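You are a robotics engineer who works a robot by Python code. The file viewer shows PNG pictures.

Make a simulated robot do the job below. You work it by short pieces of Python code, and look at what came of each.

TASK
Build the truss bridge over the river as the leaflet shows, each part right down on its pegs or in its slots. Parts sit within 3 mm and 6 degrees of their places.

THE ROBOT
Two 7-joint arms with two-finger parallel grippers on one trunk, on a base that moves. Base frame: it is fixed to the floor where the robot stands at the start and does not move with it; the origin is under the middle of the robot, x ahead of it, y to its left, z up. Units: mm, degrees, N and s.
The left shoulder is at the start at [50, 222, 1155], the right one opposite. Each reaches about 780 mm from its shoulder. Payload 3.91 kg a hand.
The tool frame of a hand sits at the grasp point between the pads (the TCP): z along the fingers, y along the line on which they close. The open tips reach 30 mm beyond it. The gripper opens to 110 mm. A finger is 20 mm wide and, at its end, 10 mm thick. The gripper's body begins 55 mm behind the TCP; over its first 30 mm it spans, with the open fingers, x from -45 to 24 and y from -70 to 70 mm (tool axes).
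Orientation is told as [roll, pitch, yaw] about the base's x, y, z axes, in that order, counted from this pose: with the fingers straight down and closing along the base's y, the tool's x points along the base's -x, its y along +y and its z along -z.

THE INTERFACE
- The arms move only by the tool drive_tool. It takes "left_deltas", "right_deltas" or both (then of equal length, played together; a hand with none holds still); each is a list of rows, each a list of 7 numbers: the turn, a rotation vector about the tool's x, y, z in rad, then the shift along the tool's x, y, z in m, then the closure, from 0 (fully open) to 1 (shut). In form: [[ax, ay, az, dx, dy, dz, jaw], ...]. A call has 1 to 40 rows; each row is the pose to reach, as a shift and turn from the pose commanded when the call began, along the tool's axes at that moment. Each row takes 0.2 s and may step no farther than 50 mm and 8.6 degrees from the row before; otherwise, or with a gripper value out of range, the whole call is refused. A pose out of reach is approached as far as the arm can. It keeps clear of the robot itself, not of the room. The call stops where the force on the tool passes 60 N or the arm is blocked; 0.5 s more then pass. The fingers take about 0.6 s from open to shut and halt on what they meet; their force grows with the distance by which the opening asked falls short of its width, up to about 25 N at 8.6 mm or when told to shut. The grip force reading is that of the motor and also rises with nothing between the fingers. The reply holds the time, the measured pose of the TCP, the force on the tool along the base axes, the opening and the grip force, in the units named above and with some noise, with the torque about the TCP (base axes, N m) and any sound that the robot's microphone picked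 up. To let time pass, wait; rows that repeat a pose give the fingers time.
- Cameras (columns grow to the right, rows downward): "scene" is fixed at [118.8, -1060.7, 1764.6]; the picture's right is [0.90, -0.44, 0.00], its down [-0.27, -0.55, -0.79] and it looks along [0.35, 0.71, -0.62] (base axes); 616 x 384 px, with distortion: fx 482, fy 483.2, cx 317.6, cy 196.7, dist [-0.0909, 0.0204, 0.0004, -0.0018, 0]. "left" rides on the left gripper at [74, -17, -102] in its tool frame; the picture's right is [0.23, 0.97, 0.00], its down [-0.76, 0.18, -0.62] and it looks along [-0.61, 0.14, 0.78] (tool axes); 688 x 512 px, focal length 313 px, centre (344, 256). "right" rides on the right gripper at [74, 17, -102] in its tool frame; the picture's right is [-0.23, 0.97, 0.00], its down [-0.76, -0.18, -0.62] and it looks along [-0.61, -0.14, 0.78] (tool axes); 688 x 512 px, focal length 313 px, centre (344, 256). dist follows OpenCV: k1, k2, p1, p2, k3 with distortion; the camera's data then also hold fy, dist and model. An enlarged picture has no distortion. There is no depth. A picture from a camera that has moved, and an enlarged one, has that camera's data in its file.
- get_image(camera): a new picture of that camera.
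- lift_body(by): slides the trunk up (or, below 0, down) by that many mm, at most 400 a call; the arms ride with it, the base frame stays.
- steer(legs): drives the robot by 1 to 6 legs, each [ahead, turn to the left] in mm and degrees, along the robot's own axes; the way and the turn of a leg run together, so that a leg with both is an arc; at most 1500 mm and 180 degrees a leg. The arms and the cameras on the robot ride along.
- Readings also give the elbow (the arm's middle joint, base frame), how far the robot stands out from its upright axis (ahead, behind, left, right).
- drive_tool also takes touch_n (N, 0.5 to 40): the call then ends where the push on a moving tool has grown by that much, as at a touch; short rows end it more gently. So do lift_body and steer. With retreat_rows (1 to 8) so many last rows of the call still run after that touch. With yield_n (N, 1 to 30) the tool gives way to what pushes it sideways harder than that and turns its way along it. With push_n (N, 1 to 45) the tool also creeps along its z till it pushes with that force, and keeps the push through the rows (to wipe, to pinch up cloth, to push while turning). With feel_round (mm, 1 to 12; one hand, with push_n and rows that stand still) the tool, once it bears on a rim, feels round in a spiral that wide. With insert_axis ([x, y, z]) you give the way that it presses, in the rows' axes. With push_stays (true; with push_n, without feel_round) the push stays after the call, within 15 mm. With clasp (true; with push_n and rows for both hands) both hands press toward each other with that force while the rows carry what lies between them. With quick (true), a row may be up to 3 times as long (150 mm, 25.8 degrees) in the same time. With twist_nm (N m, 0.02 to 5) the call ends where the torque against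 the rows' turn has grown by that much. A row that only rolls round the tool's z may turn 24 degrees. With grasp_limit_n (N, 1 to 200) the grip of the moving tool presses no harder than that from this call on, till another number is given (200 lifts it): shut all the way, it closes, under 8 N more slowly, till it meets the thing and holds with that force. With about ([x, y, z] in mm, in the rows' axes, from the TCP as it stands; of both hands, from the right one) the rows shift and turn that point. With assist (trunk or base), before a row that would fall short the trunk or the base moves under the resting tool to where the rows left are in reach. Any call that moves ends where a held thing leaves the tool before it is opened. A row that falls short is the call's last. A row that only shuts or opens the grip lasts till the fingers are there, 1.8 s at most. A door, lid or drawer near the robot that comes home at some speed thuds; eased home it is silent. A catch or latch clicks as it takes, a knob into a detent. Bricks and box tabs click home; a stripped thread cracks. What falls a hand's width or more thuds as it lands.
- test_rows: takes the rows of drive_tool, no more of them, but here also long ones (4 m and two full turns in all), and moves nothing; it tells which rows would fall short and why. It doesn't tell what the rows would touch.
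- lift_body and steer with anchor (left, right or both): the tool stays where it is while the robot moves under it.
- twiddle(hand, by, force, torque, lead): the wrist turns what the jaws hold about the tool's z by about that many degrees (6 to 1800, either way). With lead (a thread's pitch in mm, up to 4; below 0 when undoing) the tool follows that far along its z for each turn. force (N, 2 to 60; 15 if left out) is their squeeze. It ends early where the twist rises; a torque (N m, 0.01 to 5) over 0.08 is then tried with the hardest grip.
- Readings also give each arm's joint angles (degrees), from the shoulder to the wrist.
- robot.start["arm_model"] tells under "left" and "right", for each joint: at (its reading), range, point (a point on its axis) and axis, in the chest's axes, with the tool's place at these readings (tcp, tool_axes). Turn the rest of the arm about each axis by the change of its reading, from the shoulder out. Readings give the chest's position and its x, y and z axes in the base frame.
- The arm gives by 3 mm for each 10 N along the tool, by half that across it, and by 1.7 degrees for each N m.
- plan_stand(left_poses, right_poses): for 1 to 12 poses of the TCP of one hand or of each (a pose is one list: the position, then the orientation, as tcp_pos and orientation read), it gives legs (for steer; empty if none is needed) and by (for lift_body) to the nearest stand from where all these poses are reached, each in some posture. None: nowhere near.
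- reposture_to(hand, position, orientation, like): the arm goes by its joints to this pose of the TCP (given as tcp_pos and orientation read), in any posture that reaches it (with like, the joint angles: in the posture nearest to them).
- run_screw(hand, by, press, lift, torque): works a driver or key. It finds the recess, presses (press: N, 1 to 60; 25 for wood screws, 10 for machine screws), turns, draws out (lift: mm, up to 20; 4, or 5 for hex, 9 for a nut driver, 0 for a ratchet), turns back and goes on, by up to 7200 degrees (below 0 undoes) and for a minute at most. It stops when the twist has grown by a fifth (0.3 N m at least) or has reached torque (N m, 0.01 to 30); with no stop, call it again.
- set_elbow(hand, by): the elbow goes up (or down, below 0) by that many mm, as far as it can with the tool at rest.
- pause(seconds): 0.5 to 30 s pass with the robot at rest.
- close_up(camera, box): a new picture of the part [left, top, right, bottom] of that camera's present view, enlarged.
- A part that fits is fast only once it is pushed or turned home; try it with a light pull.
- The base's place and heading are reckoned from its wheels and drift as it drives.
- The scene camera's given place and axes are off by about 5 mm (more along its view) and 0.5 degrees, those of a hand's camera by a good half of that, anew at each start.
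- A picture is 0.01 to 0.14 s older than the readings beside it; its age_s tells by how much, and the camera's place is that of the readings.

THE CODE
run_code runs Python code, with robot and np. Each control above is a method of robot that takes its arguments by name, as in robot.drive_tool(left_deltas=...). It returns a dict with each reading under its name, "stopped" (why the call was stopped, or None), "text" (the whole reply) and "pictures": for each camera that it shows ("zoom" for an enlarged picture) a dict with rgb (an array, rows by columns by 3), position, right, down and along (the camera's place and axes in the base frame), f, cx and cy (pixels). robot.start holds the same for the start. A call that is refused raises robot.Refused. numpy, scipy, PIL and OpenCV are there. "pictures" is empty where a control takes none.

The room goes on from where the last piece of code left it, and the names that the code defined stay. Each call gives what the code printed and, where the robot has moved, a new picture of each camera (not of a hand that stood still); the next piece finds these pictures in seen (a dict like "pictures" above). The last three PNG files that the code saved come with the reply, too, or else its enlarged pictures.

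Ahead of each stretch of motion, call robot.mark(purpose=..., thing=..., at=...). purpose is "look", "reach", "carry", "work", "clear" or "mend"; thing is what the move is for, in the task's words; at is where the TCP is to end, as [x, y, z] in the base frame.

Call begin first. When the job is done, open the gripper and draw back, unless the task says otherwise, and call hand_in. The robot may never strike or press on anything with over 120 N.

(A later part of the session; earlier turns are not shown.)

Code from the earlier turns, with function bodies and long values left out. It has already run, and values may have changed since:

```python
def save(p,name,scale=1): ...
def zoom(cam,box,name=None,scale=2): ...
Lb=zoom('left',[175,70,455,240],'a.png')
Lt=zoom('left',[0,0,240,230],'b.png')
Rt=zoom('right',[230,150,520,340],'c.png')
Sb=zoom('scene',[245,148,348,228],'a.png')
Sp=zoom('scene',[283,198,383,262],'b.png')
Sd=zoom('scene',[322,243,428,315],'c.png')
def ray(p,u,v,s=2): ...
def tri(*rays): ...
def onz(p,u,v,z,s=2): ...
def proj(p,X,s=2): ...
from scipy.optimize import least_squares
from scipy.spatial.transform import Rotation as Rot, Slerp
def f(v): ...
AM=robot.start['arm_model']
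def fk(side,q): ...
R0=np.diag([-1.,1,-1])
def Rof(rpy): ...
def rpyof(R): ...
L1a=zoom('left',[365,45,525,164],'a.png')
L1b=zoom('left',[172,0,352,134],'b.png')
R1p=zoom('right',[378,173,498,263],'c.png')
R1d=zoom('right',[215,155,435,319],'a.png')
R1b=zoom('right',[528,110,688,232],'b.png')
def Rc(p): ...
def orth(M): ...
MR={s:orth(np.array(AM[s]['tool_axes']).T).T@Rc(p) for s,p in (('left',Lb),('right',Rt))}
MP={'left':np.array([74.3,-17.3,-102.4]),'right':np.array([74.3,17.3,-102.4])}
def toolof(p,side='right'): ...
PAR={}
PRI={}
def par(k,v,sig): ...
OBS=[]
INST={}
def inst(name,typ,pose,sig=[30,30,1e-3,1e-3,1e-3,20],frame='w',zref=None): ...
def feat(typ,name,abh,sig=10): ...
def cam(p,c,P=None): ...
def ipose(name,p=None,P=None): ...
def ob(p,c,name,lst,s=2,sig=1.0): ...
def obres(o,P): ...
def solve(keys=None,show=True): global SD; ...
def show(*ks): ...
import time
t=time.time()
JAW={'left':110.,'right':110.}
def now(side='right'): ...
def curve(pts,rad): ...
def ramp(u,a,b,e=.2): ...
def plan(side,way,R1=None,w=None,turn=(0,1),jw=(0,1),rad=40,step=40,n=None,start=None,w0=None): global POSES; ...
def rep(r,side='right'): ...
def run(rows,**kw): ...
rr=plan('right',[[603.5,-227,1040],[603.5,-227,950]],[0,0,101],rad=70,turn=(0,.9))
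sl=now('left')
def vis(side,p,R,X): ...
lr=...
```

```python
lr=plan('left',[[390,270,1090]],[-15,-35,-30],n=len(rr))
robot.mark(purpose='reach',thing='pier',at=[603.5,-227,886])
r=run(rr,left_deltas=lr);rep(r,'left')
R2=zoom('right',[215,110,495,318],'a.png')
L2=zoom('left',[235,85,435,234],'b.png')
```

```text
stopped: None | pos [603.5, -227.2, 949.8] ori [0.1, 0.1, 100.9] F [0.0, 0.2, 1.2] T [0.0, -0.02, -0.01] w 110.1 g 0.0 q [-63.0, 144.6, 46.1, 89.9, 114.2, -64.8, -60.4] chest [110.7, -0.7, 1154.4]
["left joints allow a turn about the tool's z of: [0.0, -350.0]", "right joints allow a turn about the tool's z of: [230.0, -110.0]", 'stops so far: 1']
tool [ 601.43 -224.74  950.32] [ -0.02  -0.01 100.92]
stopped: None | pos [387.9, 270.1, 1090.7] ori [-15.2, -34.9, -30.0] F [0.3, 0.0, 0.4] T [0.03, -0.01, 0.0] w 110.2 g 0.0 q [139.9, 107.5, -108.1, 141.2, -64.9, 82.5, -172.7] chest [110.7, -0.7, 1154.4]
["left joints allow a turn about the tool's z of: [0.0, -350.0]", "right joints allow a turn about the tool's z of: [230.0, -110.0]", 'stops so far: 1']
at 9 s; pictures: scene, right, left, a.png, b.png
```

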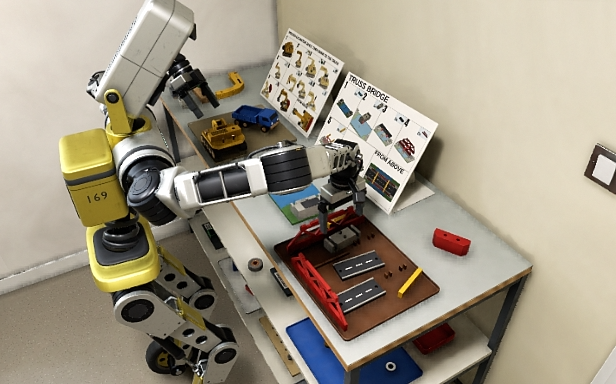

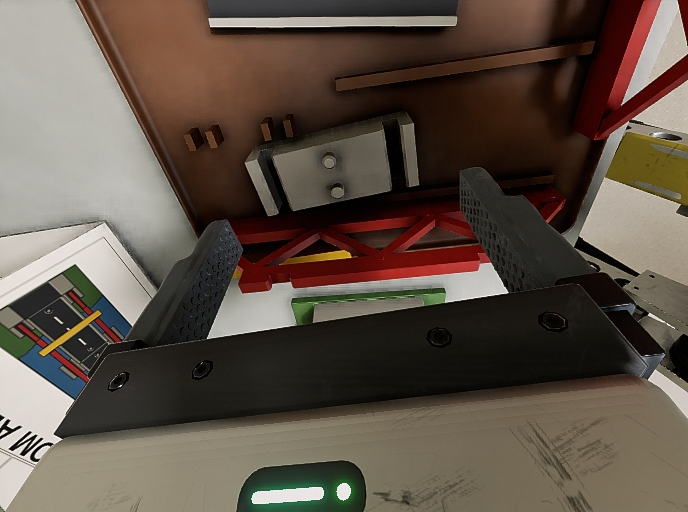

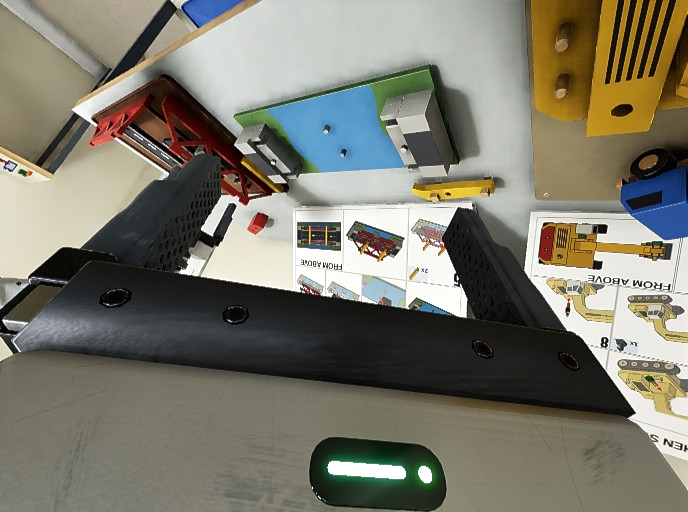

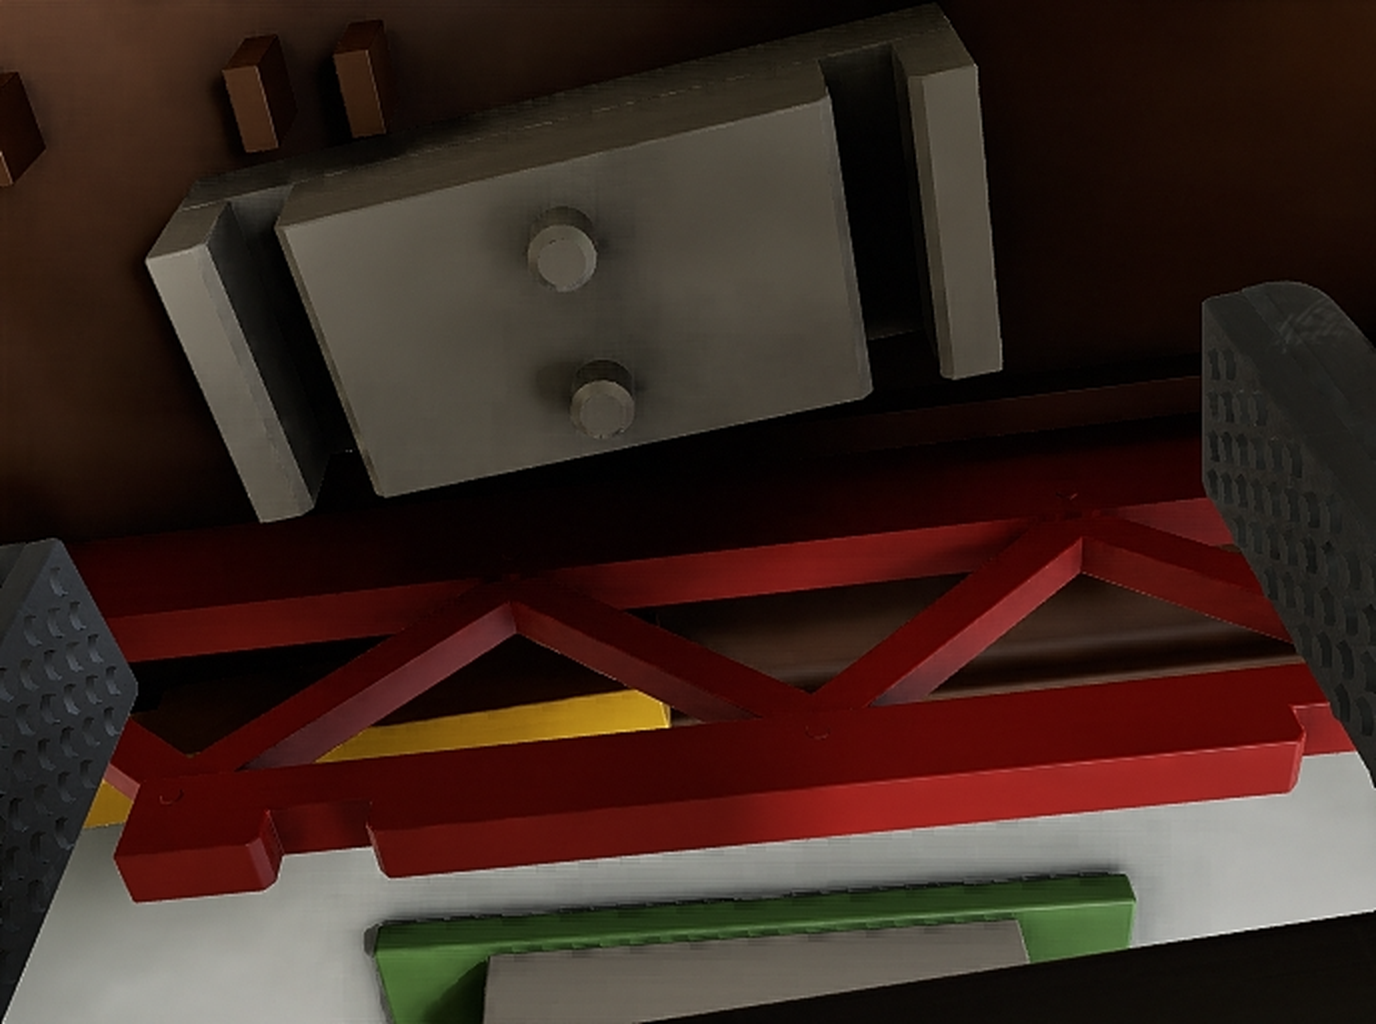

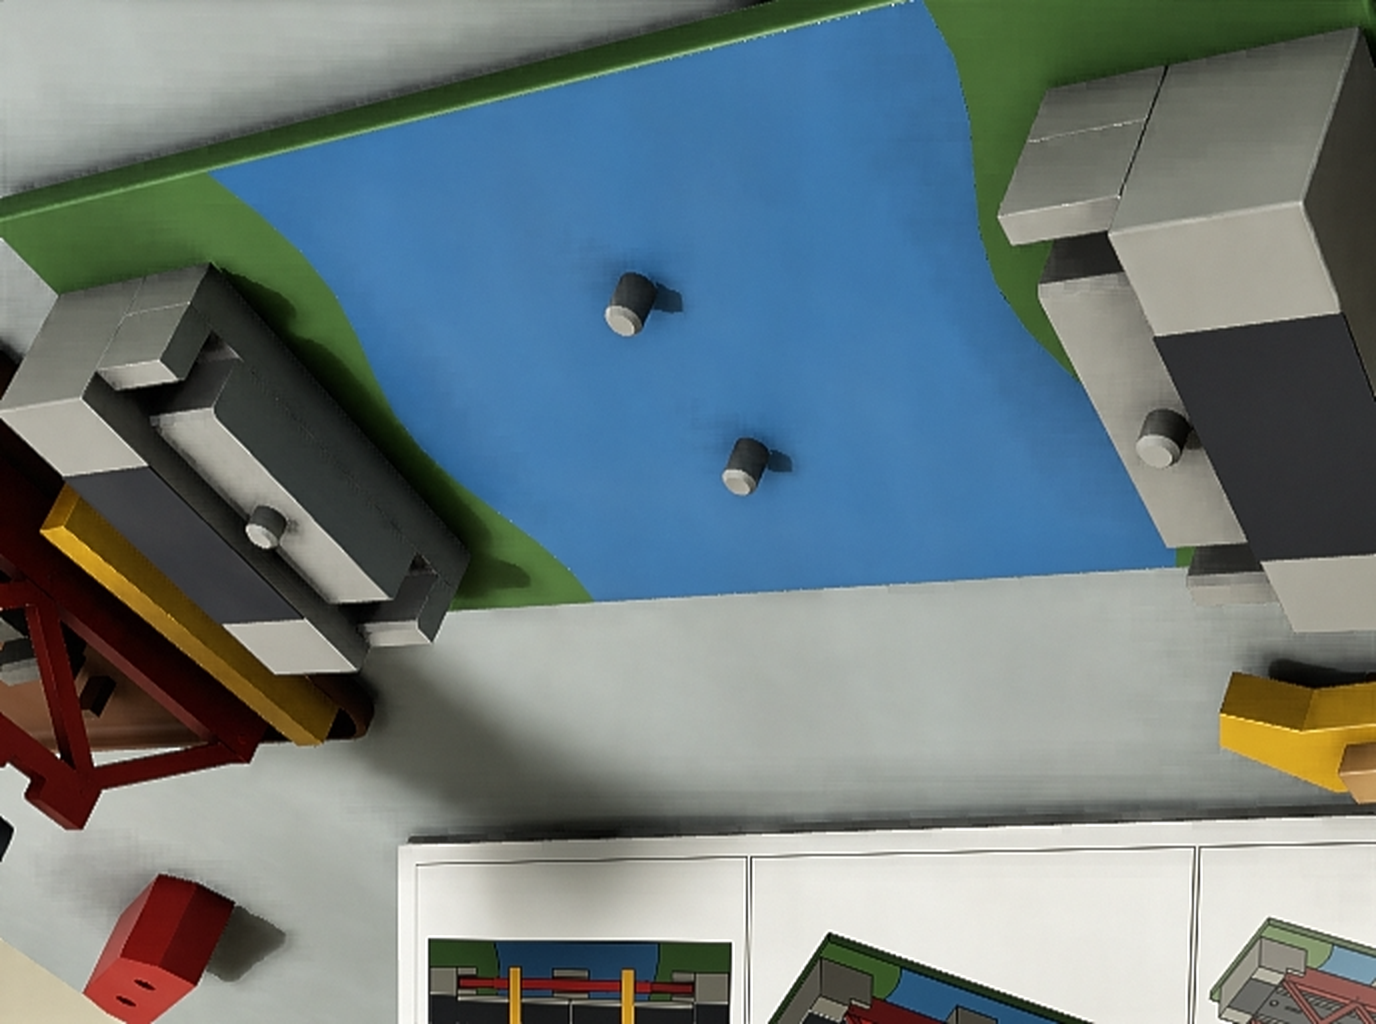

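```python
np.set_printoptions(precision=2)
print(toolof(R2)[0],toolof(seen['right'])[0])
for i in range(8):
    g=robot.get_image(camera='right');p=g['pictures']['right'];tp,tR=toolof(p);print(tp,rpyof(tR),p['age_s'],g.get('time'),g.get('right_tcp_pos'))
    time.sleep(0.15)
print(g['text'])
```

```text
[ 601.43 -224.74  950.32] [ 601.43 -224.74  950.32]
[ 601.43 -224.74  950.32] [ -0.02  -0.01 100.92] 0.02 None None
[ 601.43 -224.74  950.32] [ -0.02  -0.01 100.92] 0.02 None None
[ 601.43 -224.74  950.32] [ -0.02  -0.01 100.92] 0.02 None None
[ 601.43 -224.74  950.32] [ -0.02  -0.01 100.92] 0.02 None None
[ 601.43 -224.74  950.32] [ -0.02  -0.01 100.92] 0.02 None None
[ 601.43 -224.74  950.32] [ -0.02  -0.01 100.92] 0.02 None None
[ 601.43 -224.74  950.32] [ -0.02  -0.01 100.92] 0.02 None None
[ 601.43 -224.74  950.32] [ -0.02  -0.01 100.92] 0.02 None None
taken
at 9 s; pictures: none, as the robot has not moved
```

```python
for i in range(3):
    g=robot.pause(seconds=0.5);tp,tR=now();print(g['time'],g['right_tcp_pos'],g['right_orientation'],tp,rpyof(tR),g['chest position'],g['robot x, y, heading'],fk('right',g['right_joint angles'])[0],'L',g['left_tcp_pos'],now('left')[0])
```

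```text
9.9 [603.4, -227.1, 950.1] [0.1, 0.1, 100.9] [ 601.4  -224.63  950.73] [ -0.04  -0.02 100.9 ] [110.6, -0.6, 1154.4] [112.0, -2.0, -0.2] [ 491.77 -226.11 -204.5 ] L [387.9, 270.2, 1090.8] [ 389.15  268.2  1090.74]
10.4 [603.4, -227.1, 950.3] [0.1, 0.1, 100.9] [ 601.43 -224.62  950.84] [ -0.05  -0.02 100.89] [110.6, -0.6, 1154.4] [112.0, -2.0, -0.2] [ 491.77 -226.11 -204.5 ] L [387.9, 270.2, 1090.8] [ 389.14  268.19 1090.72]
10.9 [603.4, -227.1, 950.2] [0.1, 0.1, 100.9] [ 601.42 -224.62  950.74] [ -0.05  -0.02 100.89] [110.6, -0.6, 1154.4] [112.0, -2.0, -0.2] [ 491.77 -226.11 -204.5 ] L [387.9, 270.2, 1090.8] [ 389.13  268.19 1090.72]
at 11 s; pictures: scene
```

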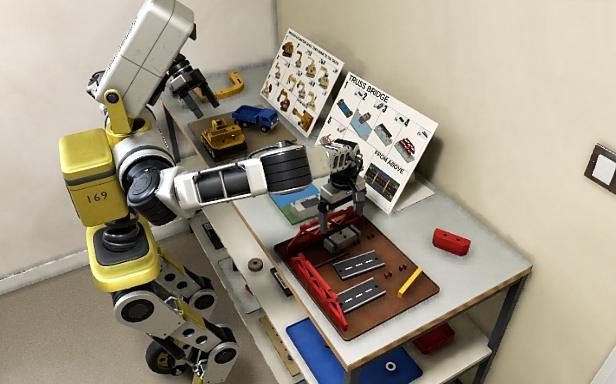

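```python
for p,s in ((Lb,'left'),(L1a,'left'),(L2,'left'),(Rt,'right'),(R1p,'right'),(R2,'right')): tp,tR=toolof(p,s);print(s,tp,rpyof(tR))
def cam(p,c,P=None):
    P=P or PAR;e=P[c[0]];R=Rc(p);o=np.array(p['position'])+R@e[:3];R=R@Rot.from_rotvec(np.radians(e[3:])).as_matrix()
    if 'st' in p:
        e=P[p['st']];o=o+e[:3];R=Rot.from_rotvec(np.radians(e[3:])).as_matrix()@R
    if c.endswith('0'):
        b=P['pre'];Z=Rot.from_euler('z',b[2],degrees=True).as_matrix();o=Z@o+[b[0],b[1],0];R=Z@R
    return dict(position=o,right=R[:,0],down=R[:,1],along=R[:,2],f=p['f'],cx=p['cx'],cy=p['cy'],rgb=p['rgb'])
def station(name,*ps):
    if name not in PAR: par(name,[0]*6,[1,1,.7,.07,.07,.07])
    for p in ps: p['st']=name
station('sL0',Lb,Lt);station('sL1',L1a,L1b);station('sL2',L2);station('sR0',Rt);station('sR1',R1p,R1d,R1b);station('sR2',R2)
ob(R2,'R','pier',[('peg',0,-1,561,262),('peg',0,1,602,414),('top',1,-1,146,260),('top',1,1,260,523),('top',-1,-1,977,65),('top',-1,1,1002,369),('bot',-1,-1,938,3),('bot',1,-1,195,181)])
ob(R2,'R','base',[('aob',1,-1,487,955),('aob',-1,-1,1018,921)])
ob(L2,'L','base',[('rpeg',-1,0,623,324),('rpeg',1,0,738,484),('apeg',0,-1,260,537),('apeg',0,1,1156,456),('ro',-1,-1,64,477),('ri',-1,-1,149,466),('ro',1,-1,222,625),('ri',1,-1,304,620),('ri',-1,1,1153,337),('ro',-1,1,1338,314),('ri',1,1,1260,562),('ao',-1,1,1304,203),('ao',1,-1,274,674),('wall',-1,1,998,218),('wall',1,-1,431,643),('aob',-1,1,1358,28)])
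solve();show('S','L','R','pre','ztray','base','pier','P.top','P.peg','sL0','sL1','sL2','sR0','sR1','sR2')
Fa=zoom('right',[160,205,275,291],'a.png');Fb=zoom('right',[430,155,545,241],'b.png')
Sg=zoom('scene',[293,190,396,256],'c.png')
```

```text
left [ 460.22   75.42 1171.82] [-0.01 -0.02  0.03]
left [ 572.99   74.81 1171.26] [-0.12  0.    0.02]
left [ 389.11  268.13 1090.66] [-14.94 -35.02 -30.11]
right [ 343.   -313.94 1088.69] [ 0.06 -0.01 -0.04]
right [ 454.78 -313.86 1087.93] [ 0.09 -0.04 -0.01]
right [ 601.43 -224.74  950.32] [ -0.02  -0.01 100.92]
res 6 R0 pier ('peg', 0, -1) [0.44 2.69]
res 6 R0 pier ('peg', 0, 1) [0.56 2.89]
rms 0.56
S [-0.03  0.94  1.81 -0.03 -0.04 -0.15] +- [3.54 3.16 5.4  0.11 0.15 0.15]
L [ 0.6   0.49 -1.59 -0.01 -0.14  0.53] +- [1.51 2.01 1.98 0.11 0.14 0.14]
R [-0.66 -1.18 -3.74  0.3   0.27 -0.16] +- [1.49 1.59 1.87 0.1  0.14 0.14]
pre [ 3.5  -0.01 -0.04] +- [1.05 1.02 0.08]
ztray [848.37] +- [1.92]
base [572.36  62.75 853.87   0.     0.     3.13] +- [1.37 1.35 1.9  0.   0.   0.17]
pier [ 603.6  -226.98    0.      0.      0.     10.89] +- [1.34 1.21 0.   0.   0.   0.18]
P.top [49.32 18.68 27.43] +- [0.22 0.11 0.3 ]
P.peg [-0.    9.94 34.16] +- [10.    0.11  0.34]
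sL0 [ 0.04 -0.2  -0.09 -0.01 -0.    0.01] +- [0.88 0.85 0.54 0.06 0.07 0.06]
sL1 [-0.06  0.08  0.16  0.01  0.01 -0.01] +- [0.85 0.8  0.54 0.06 0.07 0.06]
sL2 [ 0.99 -1.96  1.96 -0.13 -0.18  0.  ] +- [1.02 1.27 1.06 0.09 0.12 0.06]
sR0 [-0.12  0.29  0.03  0.04  0.    0.02] +- [0.89 0.87 0.6  0.07 0.07 0.07]
sR1 [-0.02 -0.03  0.03 -0.01 -0.   -0.  ] +- [0.85 0.85 0.54 0.06 0.06 0.06]
sR2 [-3.59 -0.27 -0.74 -0.03  0.12 -0.03] +- [2.17 0.95 0.64 0.07 0.1  0.06]
at 11 s; pictures: a.png, b.png, c.png
```

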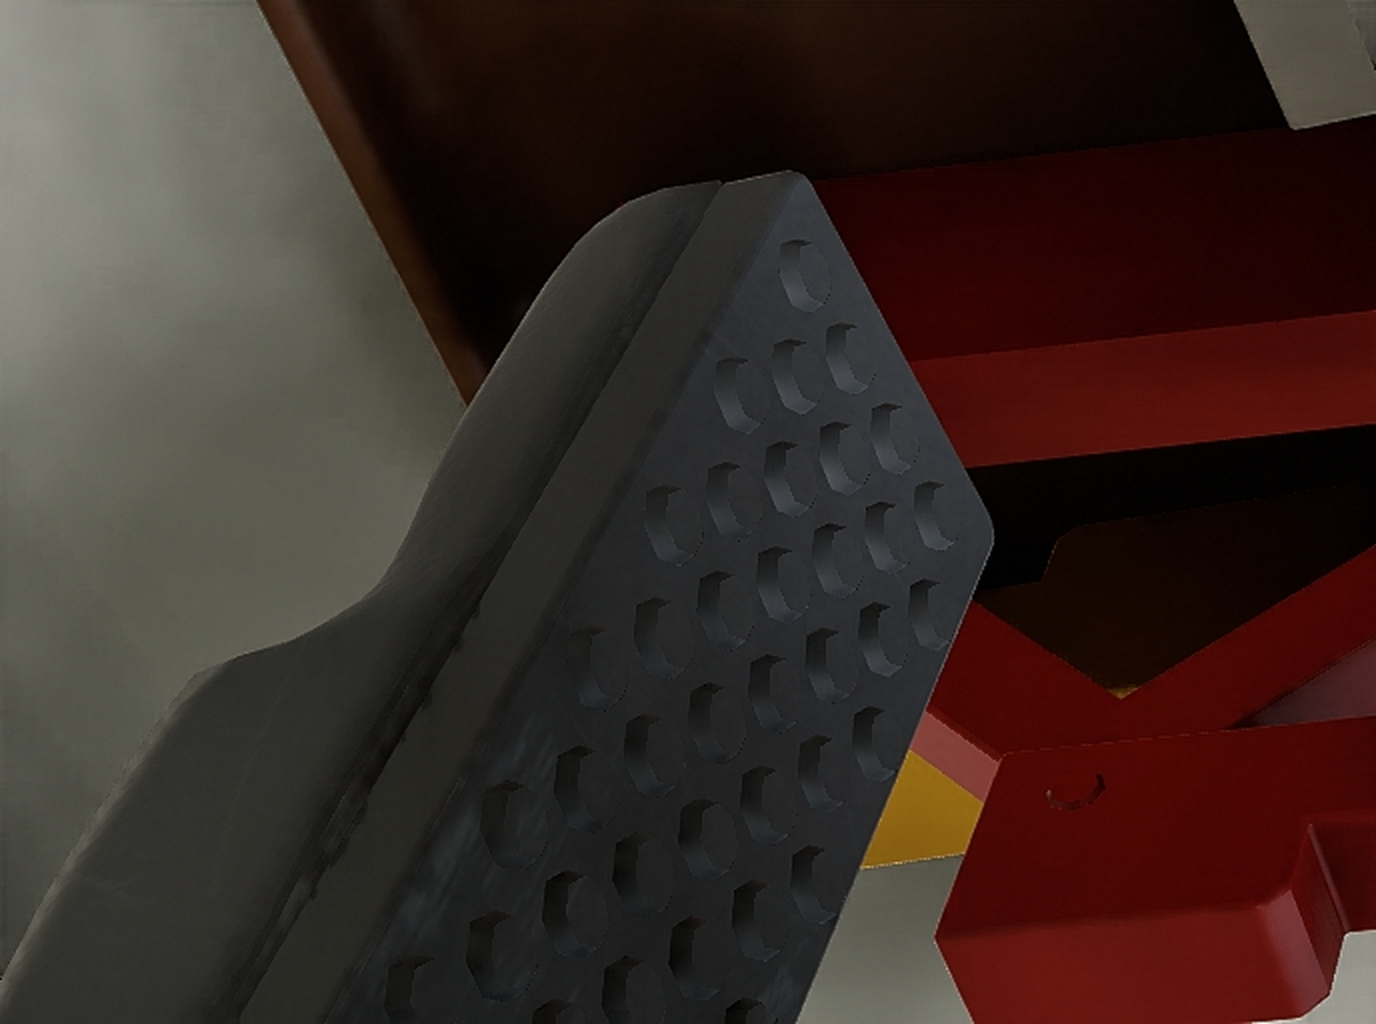

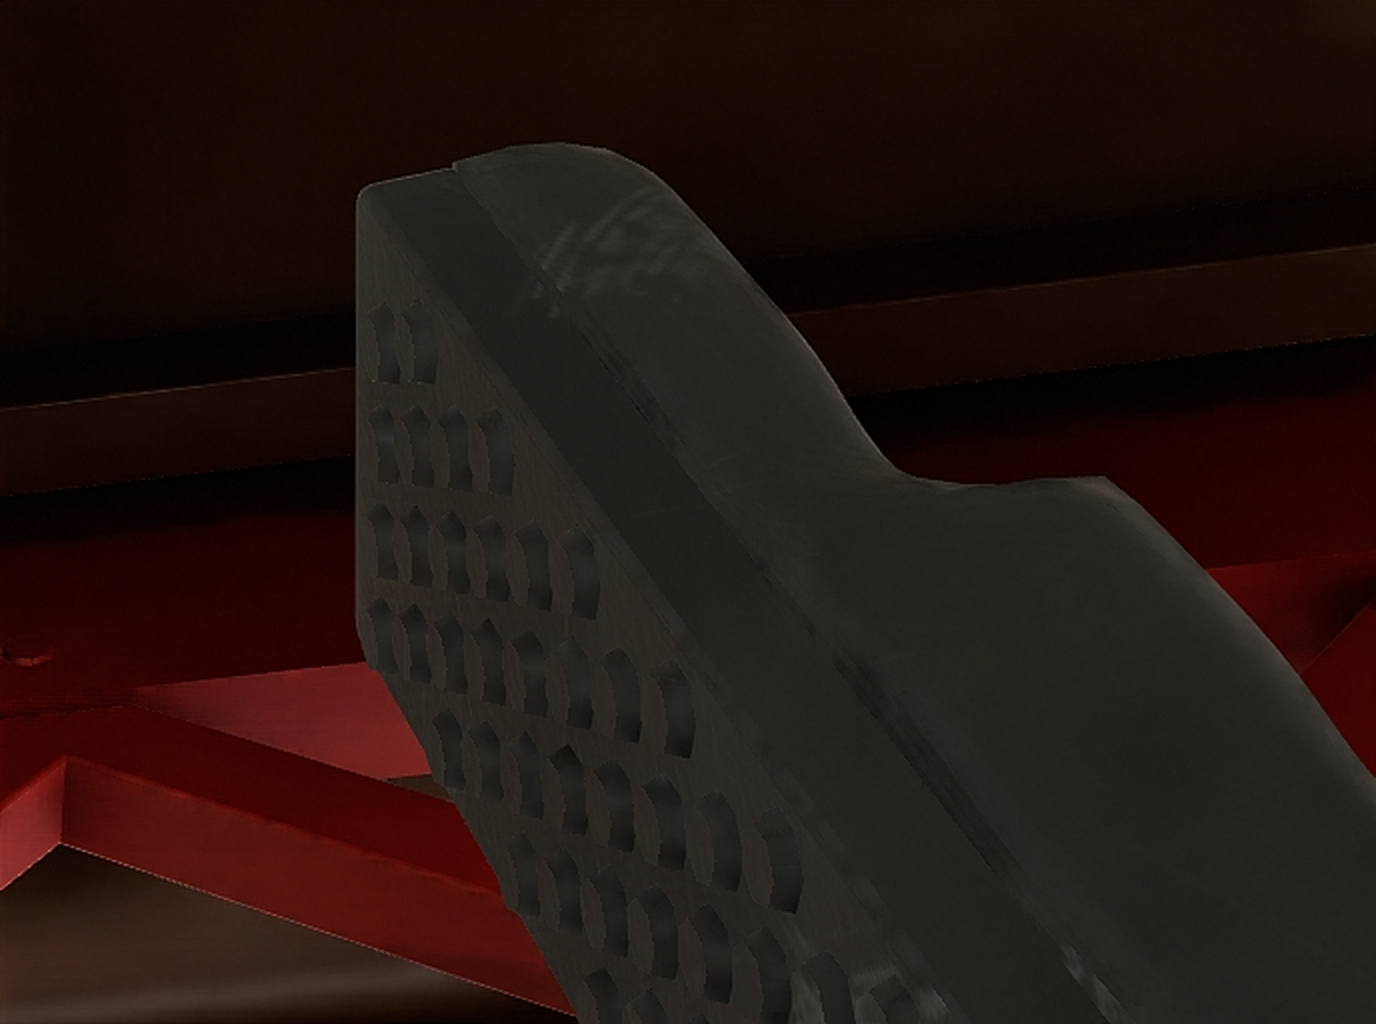

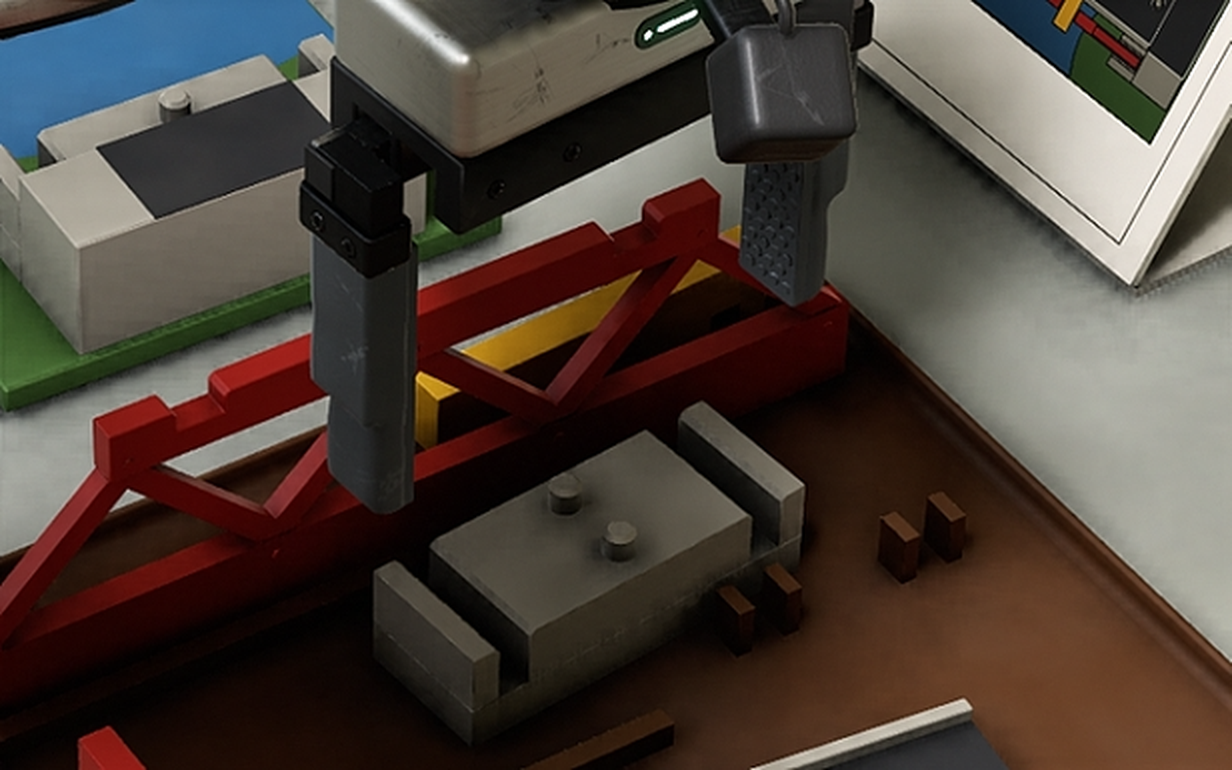

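```python
ST={}
def station(name,*ps,read=None,sig=[1,1,.7,.07,.07,.07]):
    if name not in ST:
        tp,tR=toolof(ps[0],'left' if name[1]=='L' else 'right');ST[name]=(tp,tR,read);par(name,[0]*6,sig)
    for p in ps: p['st']=name
def stpose(name,P=None):
    P=P or PAR;e=P[name];return ST[name][0]+e[:3],Rot.from_rotvec(np.radians(e[3:])).as_matrix()@ST[name][1]
def cam(p,c,P=None):
    P=P or PAR;e=P[c[0]]
    if c=='S': R=Rc(p);o=np.array(p['position'])
    else:
        s='left' if c[0]=='L' else 'right';tp,tR=stpose(p['st'],P);R=tR@MR[s];o=tp+tR@MP[s]
    o=o+R@e[:3];R=R@Rot.from_rotvec(np.radians(e[3:])).as_matrix()
    if c.endswith('0'):
        b=P['pre'];Z=Rot.from_euler('z',b[2],degrees=True).as_matrix();o=Z@o+[b[0],b[1],0];R=Z@R
    return dict(position=o,right=R[:,0],down=R[:,1],along=R[:,2],f=p['f'],cx=p['cx'],cy=p['cy'],rgb=p['rgb'])
def ipose(name,p=None,P=None):
    P=P or PAR;typ,fr,zref=INST[name];v=P[name];R=Rot.from_euler('xyz',v[3:],degrees=True).as_matrix();t=v[:3].copy()
    if zref: t[2]+=P[zref][0]
    if fr=='t':
        tp,tR=stpose(p.get('rst') or p['st'],P);H=tR@R0;t=tp+H@t;R=H@R
    elif fr!='w':
        tp,H=ipose(fr,p,P);t=tp+H@t;R=H@R
    return t,R
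def solve(keys=None,obs=None,verbose=True):
    keys=keys or list(PAR);obs=OBS if obs is None else obs;idx=np.cumsum([0]+[len(PAR[k]) for k in keys])
    x0=np.concatenate([PAR[k] for k in keys]);mu=np.concatenate([PRI[k][0] for k in keys]);sg=np.concatenate([PRI[k][1] for k in keys]);fr=sg>2e-3
    def un(y):
        x=x0.copy();x[fr]=y;P=dict(PAR);P.update({k:x[idx[i]:idx[i+1]] for i,k in enumerate(keys)});return P
    def f(y):
        P=un(y);e=np.concatenate([(obres(o,P)/o[5]).ravel() for o in obs]);return np.r_[e/(1+(e/3)**2)**.25,(y-mu[fr])/sg[fr]]
    s=least_squares(lambda d:f(x0[fr]+d-1),np.ones(fr.sum()),method='lm',xtol=1e-5,ftol=1e-5);PAR.update(un(x0[fr]+s.x-1))
    sd=np.zeros(len(x0));sd[fr]=np.sqrt(np.diag(np.linalg.pinv(s.jac.T@s.jac)))
    SD.update({k:sd[idx[i]:idx[i+1]] for i,k in enumerate(keys)})
    for i,o in enumerate(obs):
        e=obres(o,PAR)
        for ff,ee in zip(o[3],e):
            if verbose and np.hypot(*ee)>2.5*o[5]: print('res',i,o[1],o[2],ff,ee)
    print('rms',np.sqrt(np.mean(np.concatenate([obres(o,PAR).ravel() for o in obs])**2)).round(2),'cost',round(s.cost,1))
station('sL0',Lb,Lt,read=[461.1,75.7,1171.1]);station('sL1',L1a,L1b,read=[571.8,75.8,1171.2]);station('sL2',L2,read=[387.9,270.1,1090.7]);station('sR0',Rt,read=[344.3,-314.3,1088]);station('sR1',R1p,R1d,R1b,read=[455.4,-312.8,1087.6]);station('sR2',R2,Fa,Fb,read=[603.5,-227.2,949.8])
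inst('fing','F',[0]*6,[1e-3]*6,frame='t');feat('F','tip',[10,55,-30],[1,.15,.7])
ob(Fa,'R','fing',[('tip',-1,-1,803,170),('tip',1,-1,998,530)],sig=3);ob(Fb,'R','fing',[('tip',-1,1,357,188),('tip',1,1,356,632)],sig=3)
Sg['rst']='sR2';ob(Sg,'S','fing',[('tip',-1,-1,792,308),('tip',1,-1,741,270),('tip',-1,1,413,503)],sig=1.5)
t=time.time();solve();print(time.time()-t);show('S','L','R','pre','ztray','base','pier','P.top','P.peg','F.tip')
for k in ST: print(k,PAR[k],'reading-cam',np.array(ST[k][2])-ST[k][0])
tp,tR=stpose('sR2');print('pier in hand frame',(tR@R0).T@(ipose('pier')[0]-tp))
```

```text
res 6 R0 pier ('peg', 0, -1) [0.29 2.59]
res 6 R0 pier ('peg', 0, 1) [0.39 2.8 ]
rms 0.5 cost 47.3
2.0679428577423096
S [ 3.34  0.6   2.65 -0.09 -0.11 -0.26] +- [2.82 2.68 3.44 0.11 0.12 0.11]
L [-1.07  0.4   2.2  -0.11  0.15  0.41] +- [1.31 1.19 1.2  0.1  0.11 0.1 ]
R [ 0.41 -2.28  0.69  0.09  0.3  -0.17] +- [0.34 0.5  0.68 0.09 0.11 0.09]
pre [ 2.23  0.22 -0.02] +- [0.9  0.98 0.08]
ztray [845.] +- [0.94]
base [574.41  63.86 850.9    0.     0.     3.37] +- [0.82 0.98 0.96 0.   0.   0.11]
pier [ 606.75 -225.5     0.      0.      0.     10.98] +- [0.73 0.67 0.   0.   0.   0.12]
P.top [49.41 18.71 27.28] +- [0.16 0.09 0.28]
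P.peg [-0.    9.95 34.02] +- [10.    0.11  0.32]
F.tip [  9.49  55.09 -29.97] +- [0.13 0.14 0.65]
sL0 [ 0.27 -0.68 -0.28 -0.    0.   -0.02] reading-cam [ 0.88  0.28 -0.72]
sL1 [-0.89  0.55 -0.14  0.03  0.04 -0.03] reading-cam [-1.19  0.99 -0.06]
sL2 [ 0.3   0.11  0.51 -0.04 -0.01  0.03] reading-cam [-1.21  1.97  0.04]
sR0 [ 0.29  0.78  0.1   0.03 -0.01  0.01] reading-cam [ 1.3  -0.36 -0.69]
sR1 [-0.26  0.77  0.33 -0.03  0.01  0.03] reading-cam [ 0.62  1.06 -0.33]
sR2 [ 0.2  -1.52 -0.49 -0.01 -0.   -0.02] reading-cam [ 2.07 -2.46 -0.52]
pier in hand frame [  -0.23   -5.13 -104.83]
at 11 s; pictures: none, as the robot has not moved
```

```python
def shut(rows,j=1.,n=1): return rows+[rows[-1][:6]+[j]]*n
LAST={}
def run(rows,**kw):
    r=robot.drive_tool(right_deltas=rows,**kw);JAW['right']=110*(1-rows[-1][6]);rep(r)
    p,R=now();LAST.update(r=r,p=(p+np.array(r['right_tcp_pos']))/2,R=orth(R+Rof(r['right_orientation'])))
    print('cam-tool',p,rpyof(R),'mean',LAST['p'])
    return r
def here(): return LAST['p'],LAST['R']
def rstation(name,*ps):
    if name not in ST: ST[name]=(LAST['p'].copy(),LAST['R'].copy(),LAST['r']['right_tcp_pos']);par(name,[0]*6,[.7,.7,.5,.06,.06,.06])
    for p in ps: p['st']=name
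robot.mark(purpose='reach',thing='pier',at=[606.8,-225.5,883])
rows=plan('right',[[606.8,-225.5,925],[606.8,-225.5,883]],[0,0,101],rad=15,step=25,start=stpose('sR2'))
r=run(shut(rows))
R3=zoom('right',[200,135,500,358],'a.png');rstation('sR3',R3)
```

```text
stopped: None | pos [607.2, -225.4, 915.4] ori [0.1, 0.1, 100.9] F [-1.1, -0.3, -0.2] T [0.0, 0.03, 0.04] w 110.1 g 0.1 q [-66.3, 146.9, 43.1, 88.0, 114.3, -59.6, -60.9] chest [110.6, -0.7, 1154.8]
['right hand out of reach, approached as far as the arm can: row 4 (row 4: joint 1, 2 at its end (1 is at the shoulder); short by 16.0 mm and 0.0 degrees)', "right joints allow a turn about the tool's z of: [230.0, -110.0]", 'stops so far: 1']
cam-tool [ 605.67 -224.27  915.3 ] [  0.05  -0.01 100.81] mean [ 606.43 -224.84  915.35]
at 12 s; pictures: scene, right, a.png
```

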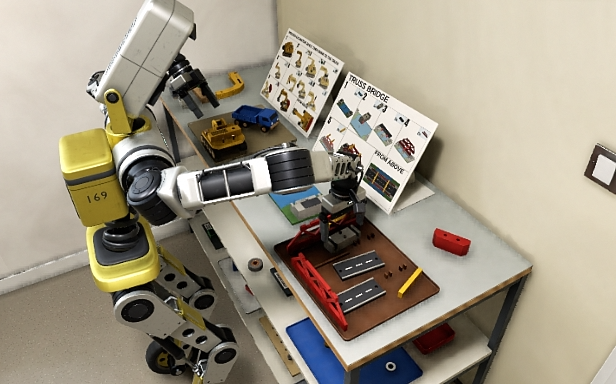

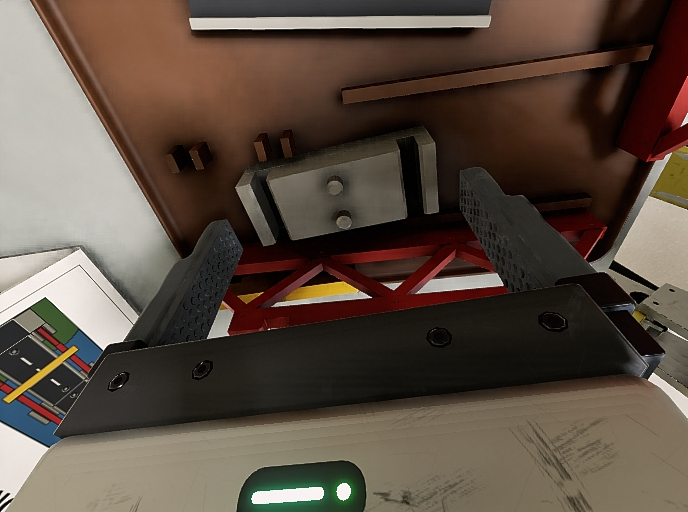

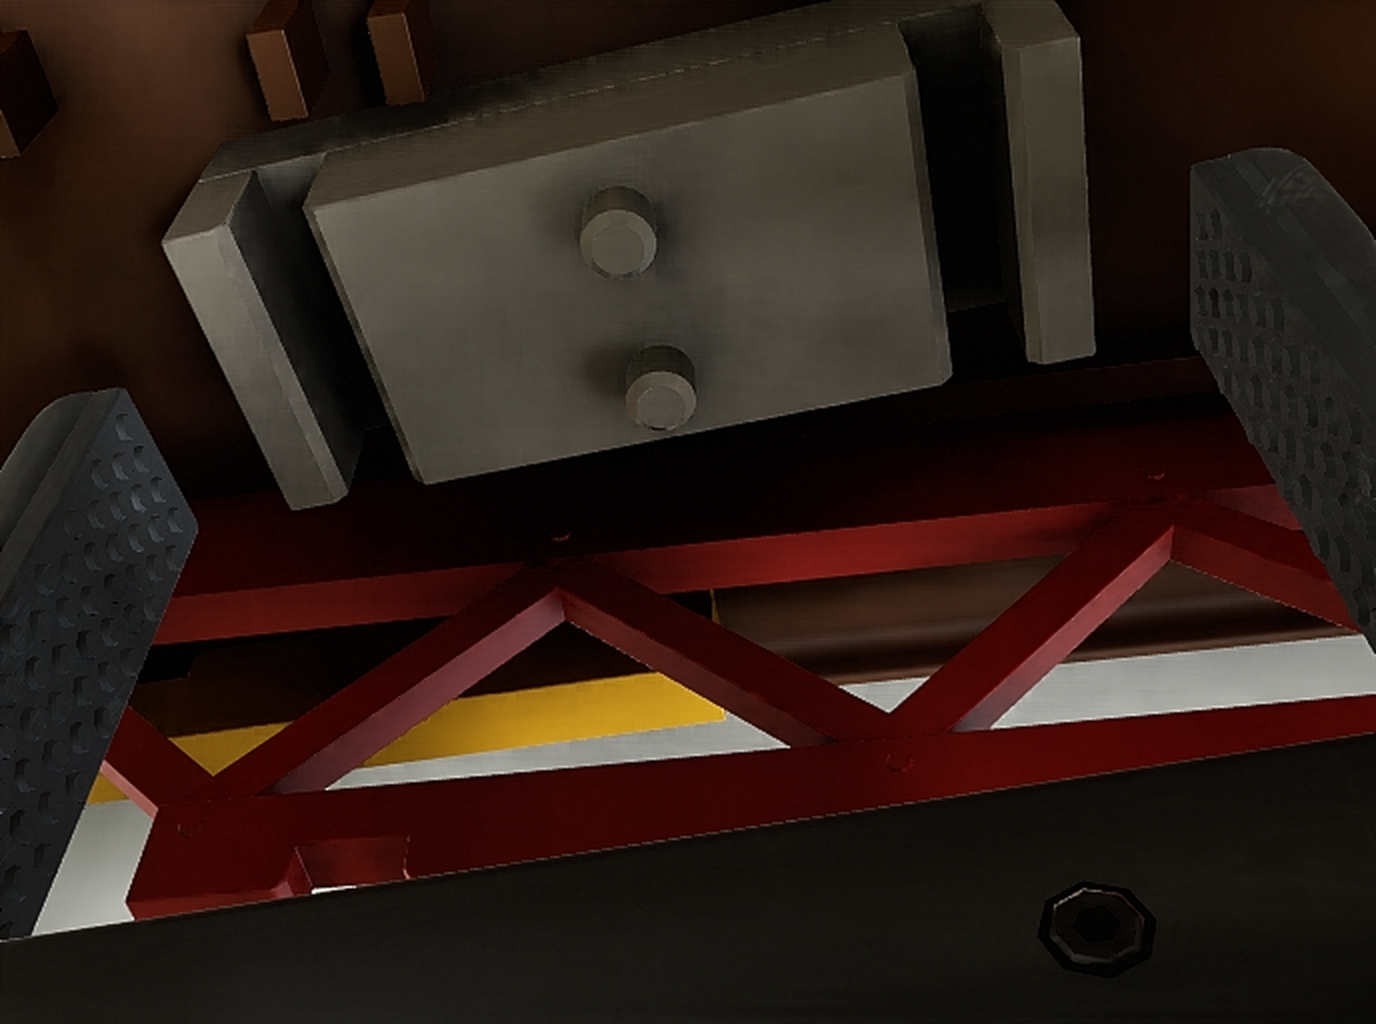

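```python
JAW['right']=110.
ob(R3,'R','pier',[('peg',0,-1,617,250),('peg',0,1,661,407),('top',1,-1,163,243),('top',1,1,291,509),('top',-1,-1,1080,38),('top',-1,1,1096,354)])
solve();tp,tR=stpose('sR3');print('pier in hand frame',(tR@R0).T@(ipose('pier')[0]-tp),tp)
RG=np.array(AM['right']['range'])
CH=np.array([111,-0.6,1122.5])
def ik(p,rpy,q0,ez=None,side='right'):
    R=Rof(rpy)
    def f(q):
        a,b,pts=fk(side,q);return np.r_[a+CH-p,Rot.from_matrix(b@R.T).as_rotvec()*300,(q-q0)*.003,0 if ez is None else (pts[3][2]-ez)*.05]
    s=least_squares(f,np.clip(q0,RG[:,0]+.1,RG[:,1]-.1),bounds=(RG[:,0],RG[:,1]));return s.x,np.linalg.norm(s.fun[:6])
for ez in (60,0,-60):
    print('elbow',ez)
    for P_,y in [([574,64,890],93),([574,64,1000],93),([570,127,910],93),([612,66,1020],93),([571,120,1010],3),([602,-324,878],-2),([551,-413,878],5),([458,-365,935],96),([578,-190,935],5),([685,-436,880],26),([650,-150,880],5)]:
        q,e=ik(np.array(P_),[0,0,y],np.array([90,20,-100,70,90,-70,0.]),ez);print(P_,y,q.round(),round(e,1))
```

```text
res 6 R0 pier ('peg', 0, -1) [0.3  2.66]
res 6 R0 pier ('peg', 0, 1) [0.38 2.89]
rms 0.51 cost 49.9
pier in hand frame [ -0.    -1.19 -70.84] [ 606.06 -225.29  915.59]
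elbow 60
[574, 64, 890] 93 [ 104.   -6. -119.   69.  115.  -67.  -27.] 0.0
[574, 64, 1000] 93 [102.  -1. -94.  68. 103. -91. -24.] 0.0
[570, 127, 910] 93 [ 105.  -18. -121.   55.  123.  -71.  -30.] 0.0
[612, 66, 1020] 93 [102.  -6. -92.  53. 101. -95. -34.] 0.0
[571, 120, 1010] 3 [102. -13. -93.  54. 103. -93.  64.] 0.0
[602, -324, 878] -2 [ 110.   48. -132.   86.  107.  -65.   31.] 0.0
[551, -413, 878] 5 [ 120.   63. -142.   92.  104.  -66.   14.] 0.0
[458, -365, 935] 96 [ 143.   80. -147.  120.   95.  -82.  -61.] 0.1
[578, -190, 935] 5 [ 106.   41. -112.   97.  101.  -78.   48.] 0.0
[685, -436, 880] 26 [ 101.   33. -147.   37.  139.  -70.  -36.] 0.1
[650, -150, 880] 5 [ 105.   21. -127.   72.  115.  -65.   36.] 0.0
elbow 0
[574, 64, 890] 93 [  91.   -1. -100.   69.   94.  -81.  -23.] 0.0
[574, 64, 1000] 93 [  89.   -2.  -74.   68.   83. -104.  -23.] 0.0
[570, 127, 910] 93 [ 90. -14. -96.  55.  94. -85. -25.] 0.0
[612, 66, 1020] 93 [  88.   -9.  -65.   53.   73. -109.  -35.] 0.0
[571, 120, 1010] 3 [  89.  -15.  -69.   54.   76. -107.   64.] 0.0
[602, -324, 878] -2 [  91.   54. -102.   86.   92.  -79.   33.] 0.0
[551, -413, 878] 5 [  92.   70. -103.   92.   90.  -79.   16.] 0.0
[458, -365, 935] 96 [ 90.  84. -89. 120.  90. -90. -60.] 0.0
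[578, -190, 935] 5 [ 90.  43. -89.  97.  90. -91.  49.] 0.0
[685, -436, 880] 26 [  92.   39. -113.   37.  109.  -78.  -30.] 0.0
[650, -150, 880] 5 [  91.   26. -102.   72.   94.  -79.   40.] 0.0
elbow -60
[574, 64, 890] 93 [ 78.  -1. -81.  69.  75. -95. -24.] 0.0
[574, 64, 1000] 93 [  79.   -7.  -59.   68.   66. -115.  -27.] 0.0
[570, 127, 910] 93 [ 77. -15. -72.  55.  67. -99. -27.] 0.0
[612, 66, 1020] 93 [  83.  -12.  -52.   53.   58. -115.  -38.] 0.1
[571, 120, 1010] 3 [  80.  -19.  -53.   54.   56. -115.   60.] 0.1
[602, -324, 878] -2 [ 70.  54. -71.  86.  78. -92.  32.] 0.0
[551, -413, 878] 5 [ 57.  68. -57.  92.  78. -92.  15.] 0.0
[458, -365, 935] 96 [  29.   76.  -22.  120.   83. -103.  -61.] 0.0
[578, -190, 935] 5 [  74.   40.  -67.   97.   79. -103.   48.] 0.0
[685, -436, 880] 26 [ 73.  38. -56.  37.  63. -93. -31.] 0.0
[650, -150, 880] 5 [ 77.  26. -77.  72.  77. -92.  39.] 0.0
at 12 s; pictures: none, as the robot has not moved
```

```python
qn=np.array(LAST['r']['right_joint angles'])
for A,B,ez in [([606,-225,1000],[574,64,1000],0),([606,-225,1000],[574,64,1000],-60),([500,-300,1020],[574,64,1000],0),([420,-340,1020],[574,64,1000],0)]:
    qa,e=ik(np.array(A),[0,0,101],qn);qb,e2=ik(np.array(B),[0,0,93],np.array([90,20,-100,70,90,-70,0.]),ez)
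    print(A,qa.round(),qb.round())
    for t in np.linspace(0,1,7):
        p,R,pts=fk('right',qa+(qb-qa)*t);print('  ',(p+CH).round(),rpyof(R).round(),(pts[3]+CH).round())
```

```text
[606, -225, 1000] [-54. 145.  47.  88. 121. -74. -64.] [  89.   -2.  -74.   68.   83. -104.  -23.]
   [ 606. -225. 1000.] [ -0.   0. 101.] [ 373. -381. 1260.]
   [ 569. -452. 1054.] [-7. -2. 66.] [ 256. -474. 1251.]
   [ 497. -541.  979.] [  2. -14.  41.] [ 184. -519. 1154.]
   [ 511. -464.  868.] [ 22. -22.  32.] [ 209. -503. 1034.]
   [ 579. -278.  846.] [ 32. -25.  43.] [ 313. -432.  975.]
   [606. -79. 915.] [ 23. -21.  70.] [ 421. -321. 1015.]
   [ 574.   64. 1000.] [-0. -0. 93.] [ 458. -192. 1123.]
[606, -225, 1000] [-54. 145.  47.  88. 121. -74. -64.] [  79.   -7.  -59.   68.   66. -115.  -27.]
   [ 606. -225. 1000.] [ -0.   0. 101.] [ 373. -381. 1260.]
   [ 569. -455. 1053.] [-7. -0. 67.] [ 258. -476. 1247.]
   [ 489. -553.  976.] [  1. -10.  44.] [ 185. -519. 1147.]
   [ 492. -486.  857.] [ 19. -16.  35.] [ 204. -500. 1022.]
   [ 562. -307.  820.] [ 29. -20.  45.] [ 301. -424.  952.]
   [ 605. -103.  890.] [ 22. -17.  70.] [ 409. -305.  978.]
   [ 574.   64. 1000.] [-0. -0. 93.] [ 451. -171. 1076.]
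[500, -300, 1020] [-37. 121.  41. 113. 113. -81. -61.] [  89.   -2.  -74.   68.   83. -104.  -23.]
   [ 500. -300. 1020.] [  0.  -0. 101.] [ 270. -472. 1245.]
   [ 492. -411. 1010.] [ -3. -10.  73.] [ 195. -514. 1176.]
   [ 493. -425.  943.] [  7. -23.  56.] [ 186. -516. 1073.]
   [ 536. -336.  888.] [ 21. -31.  50.] [ 248. -476.  990.]
   [ 583. -187.  894.] [ 26. -31.  60.] [ 348. -400.  971.]
   [592. -39. 943.] [ 18. -21.  79.] [ 432. -300. 1026.]
   [ 574.   64. 1000.] [-0. -0. 93.] [ 458. -192. 1123.]
[420, -340, 1020] [  2. 127.  -2. 127. 121. -70. -71.] [  89.   -2.  -74.   68.   83. -104.  -23.]
   [ 420. -340. 1020.] [  0.   0. 101.] [ 174. -462. 1300.]
   [ 452. -373. 1001.] [ -5. -14.  85.] [ 159. -511. 1198.]
   [ 495. -354.  959.] [  0. -27.  75.] [ 198. -518. 1096.]
   [ 547. -275.  929.] [  9. -33.  72.] [ 279. -480. 1029.]
   [ 585. -158.  931.] [ 14. -30.  76.] [ 372. -405. 1016.]
   [593. -37. 960.] [ 11. -18.  86.] [ 440. -304. 1055.]
   [ 574.   64. 1000.] [-0. -0. 93.] [ 458. -192. 1123.]
at 12 s; pictures: none, as the robot has not moved
```

```python
def swing(qa,qb,n=15):
    ps=[];low=[];tilt=[];el=[]
    for t in np.linspace(0,1,n):
        p,R,pts=fk('right',qa+(qb-qa)*t);p=p+CH;ps.append(p);el.append(pts[3][2]+CH[2])
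        low.append(min((p+R@[a,b,38])[2] for a in(-19,19) for b in(-60,60)));tilt.append(np.degrees(np.arccos(min(1,-R[2,2]))))
    ps=np.array(ps);return dict(L=np.linalg.norm(np.diff(ps,axis=0),axis=1).sum(),dip=min(ps[0,2],ps[-1,2])-ps[:,2].min(),low=min(low),tilt=max(tilt),el=min(el))
As=[(np.array([x,y,z]),ik(np.array([x,y,z]),[0,0,101],qn,170)[0]) for x in(420,460,500,550) for y in(-340,-290,-240) for z in(1020,1060,1100)]
Bs=[]
for P_ in([480,-220],[500,-150],[530,-70],[574,64]):
    for z in(1000,1030,1060):
        for ez in(-60,-20,20):
            q,e=ik(np.array(P_+[z]),[0,0,93],np.array([90,20,-100,70,90,-70,0.]),ez)
            if e<.5 and q[5]>-113:Bs.append((np.array(P_+[z]),q))
res=[]
for A,qa in As:
    for B,qb in Bs:
        s=swing(qa,qb,9)
        if s['dip']<42 and s['low']>948: res.append((s['L']+np.linalg.norm(A-[606,-225,990])+np.linalg.norm(B-[574,64,950]),A,B,qa,qb,s))
res.sort(key=lambda r:r[0])
for r_ in res[:10]: print(round(r_[0]),r_[1],r_[2],r_[3].round(),r_[4].round(),{k:round(v) for k,v in r_[5].items()})
```

```text
705 [ 420 -290 1020] [ 480 -220 1030] [ -8. 125.  14. 131. 120. -71. -58.] [  95.   57.  -76.  119.  101. -105.  -29.] {'L': 196, 'dip': 21, 'low': 955, 'tilt': 19, 'el': 1098}
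713 [ 420 -290 1020] [ 500 -150 1060] [ -8. 125.  14. 131. 120. -71. -58.] [  93.   40.  -68.  110.  101. -111.  -20.] {'L': 262, 'dip': 14, 'low': 960, 'tilt': 24, 'el': 1075}
715 [ 420 -290 1020] [ 480 -220 1060] [ -8. 125.  14. 131. 120. -71. -58.] [  94.   54.  -68.  116.  104. -111.  -28.] {'L': 197, 'dip': 5, 'low': 971, 'tilt': 19, 'el': 1096}
717 [ 460 -290 1020] [ 480 -220 1030] [-19. 127.  22. 122. 120. -71. -61.] [  95.   57.  -76.  119.  101. -105.  -29.] {'L': 245, 'dip': 25, 'low': 949, 'tilt': 19, 'el': 1096}
718 [ 420 -240 1020] [ 500 -150 1030] [-21. 127.  31. 132. 120. -71. -47.] [  94.   42.  -75.  112.   99. -105.  -21.] {'L': 289, 'dip': 22, 'low': 950, 'tilt': 24, 'el': 1072}
723 [ 420 -290 1060] [ 500 -150 1030] [ -5. 124.  19. 127. 125. -79. -60.] [  94.   42.  -75.  112.   99. -105.  -21.] {'L': 273, 'dip': 24, 'low': 959, 'tilt': 24, 'el': 1080}
725 [ 460 -290 1020] [ 500 -150 1060] [-19. 127.  22. 122. 120. -71. -61.] [  93.   40.  -68.  110.  101. -111.  -20.] {'L': 311, 'dip': 20, 'low': 951, 'tilt': 25, 'el': 1070}
725 [ 460 -290 1020] [ 480 -220 1060] [-19. 127.  22. 122. 120. -71. -61.] [  94.   54.  -68.  116.  104. -111.  -28.] {'L': 244, 'dip': 9, 'low': 965, 'tilt': 20, 'el': 1093}
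728 [ 420 -240 1020] [ 480 -220 1030] [-21. 127.  31. 132. 120. -71. -47.] [  95.   57.  -76.  119.  101. -105.  -29.] {'L': 229, 'dip': 14, 'low': 962, 'tilt': 19, 'el': 1096}
730 [ 420 -290 1060] [ 480 -220 1030] [ -5. 124.  19. 127. 125. -79. -60.] [  95.   57.  -76.  119.  101. -105.  -29.] {'L': 211, 'dip': 18, 'low': 968, 'tilt': 19, 'el': 1100}
at 12 s; pictures: none, as the robot has not moved
```

```python
r=robot.lift_body(by=-32,touch_n=8);rep(r)
if not r['stopped']:
    r=run([[0,0,0,0,-.001,0,1.]])
    R4=zoom('right',[200,135,500,358],'a.png');rstation('sR4',R4)
```

```text
stopped: None | pos [606.0, -226.4, 883.1] ori [0.1, 0.1, 100.9] F [-0.2, 0.6, -0.9] T [-0.03, 0.0, -0.02] w 110.1 g 0.0 q [-66.8, 146.7, 43.3, 88.0, 113.8, -59.5, -60.7] chest [111.1, -0.2, 1125.3]
['stops so far: 1']
stopped: None | pos [606.1, -226.1, 882.3] ori [0.1, -0.1, 101.0] F [0.3, -0.2, 0.7] T [-0.02, 0.03, 0.01] w 99.8 g 25.0 q [-66.9, 146.6, 43.5, 87.7, 114.0, -59.6, -61.3] chest [111.1, -0.3, 1125.4]
["right joints allow a turn about the tool's z of: [230.0, -110.0]", 'stops so far: 1']
cam-tool [ 606.66 -225.34  884.8 ] [  0.23  -0.28 101.1 ] mean [ 606.38 -225.72  883.55]
at 16 s; pictures: scene, right, left, a.png
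```

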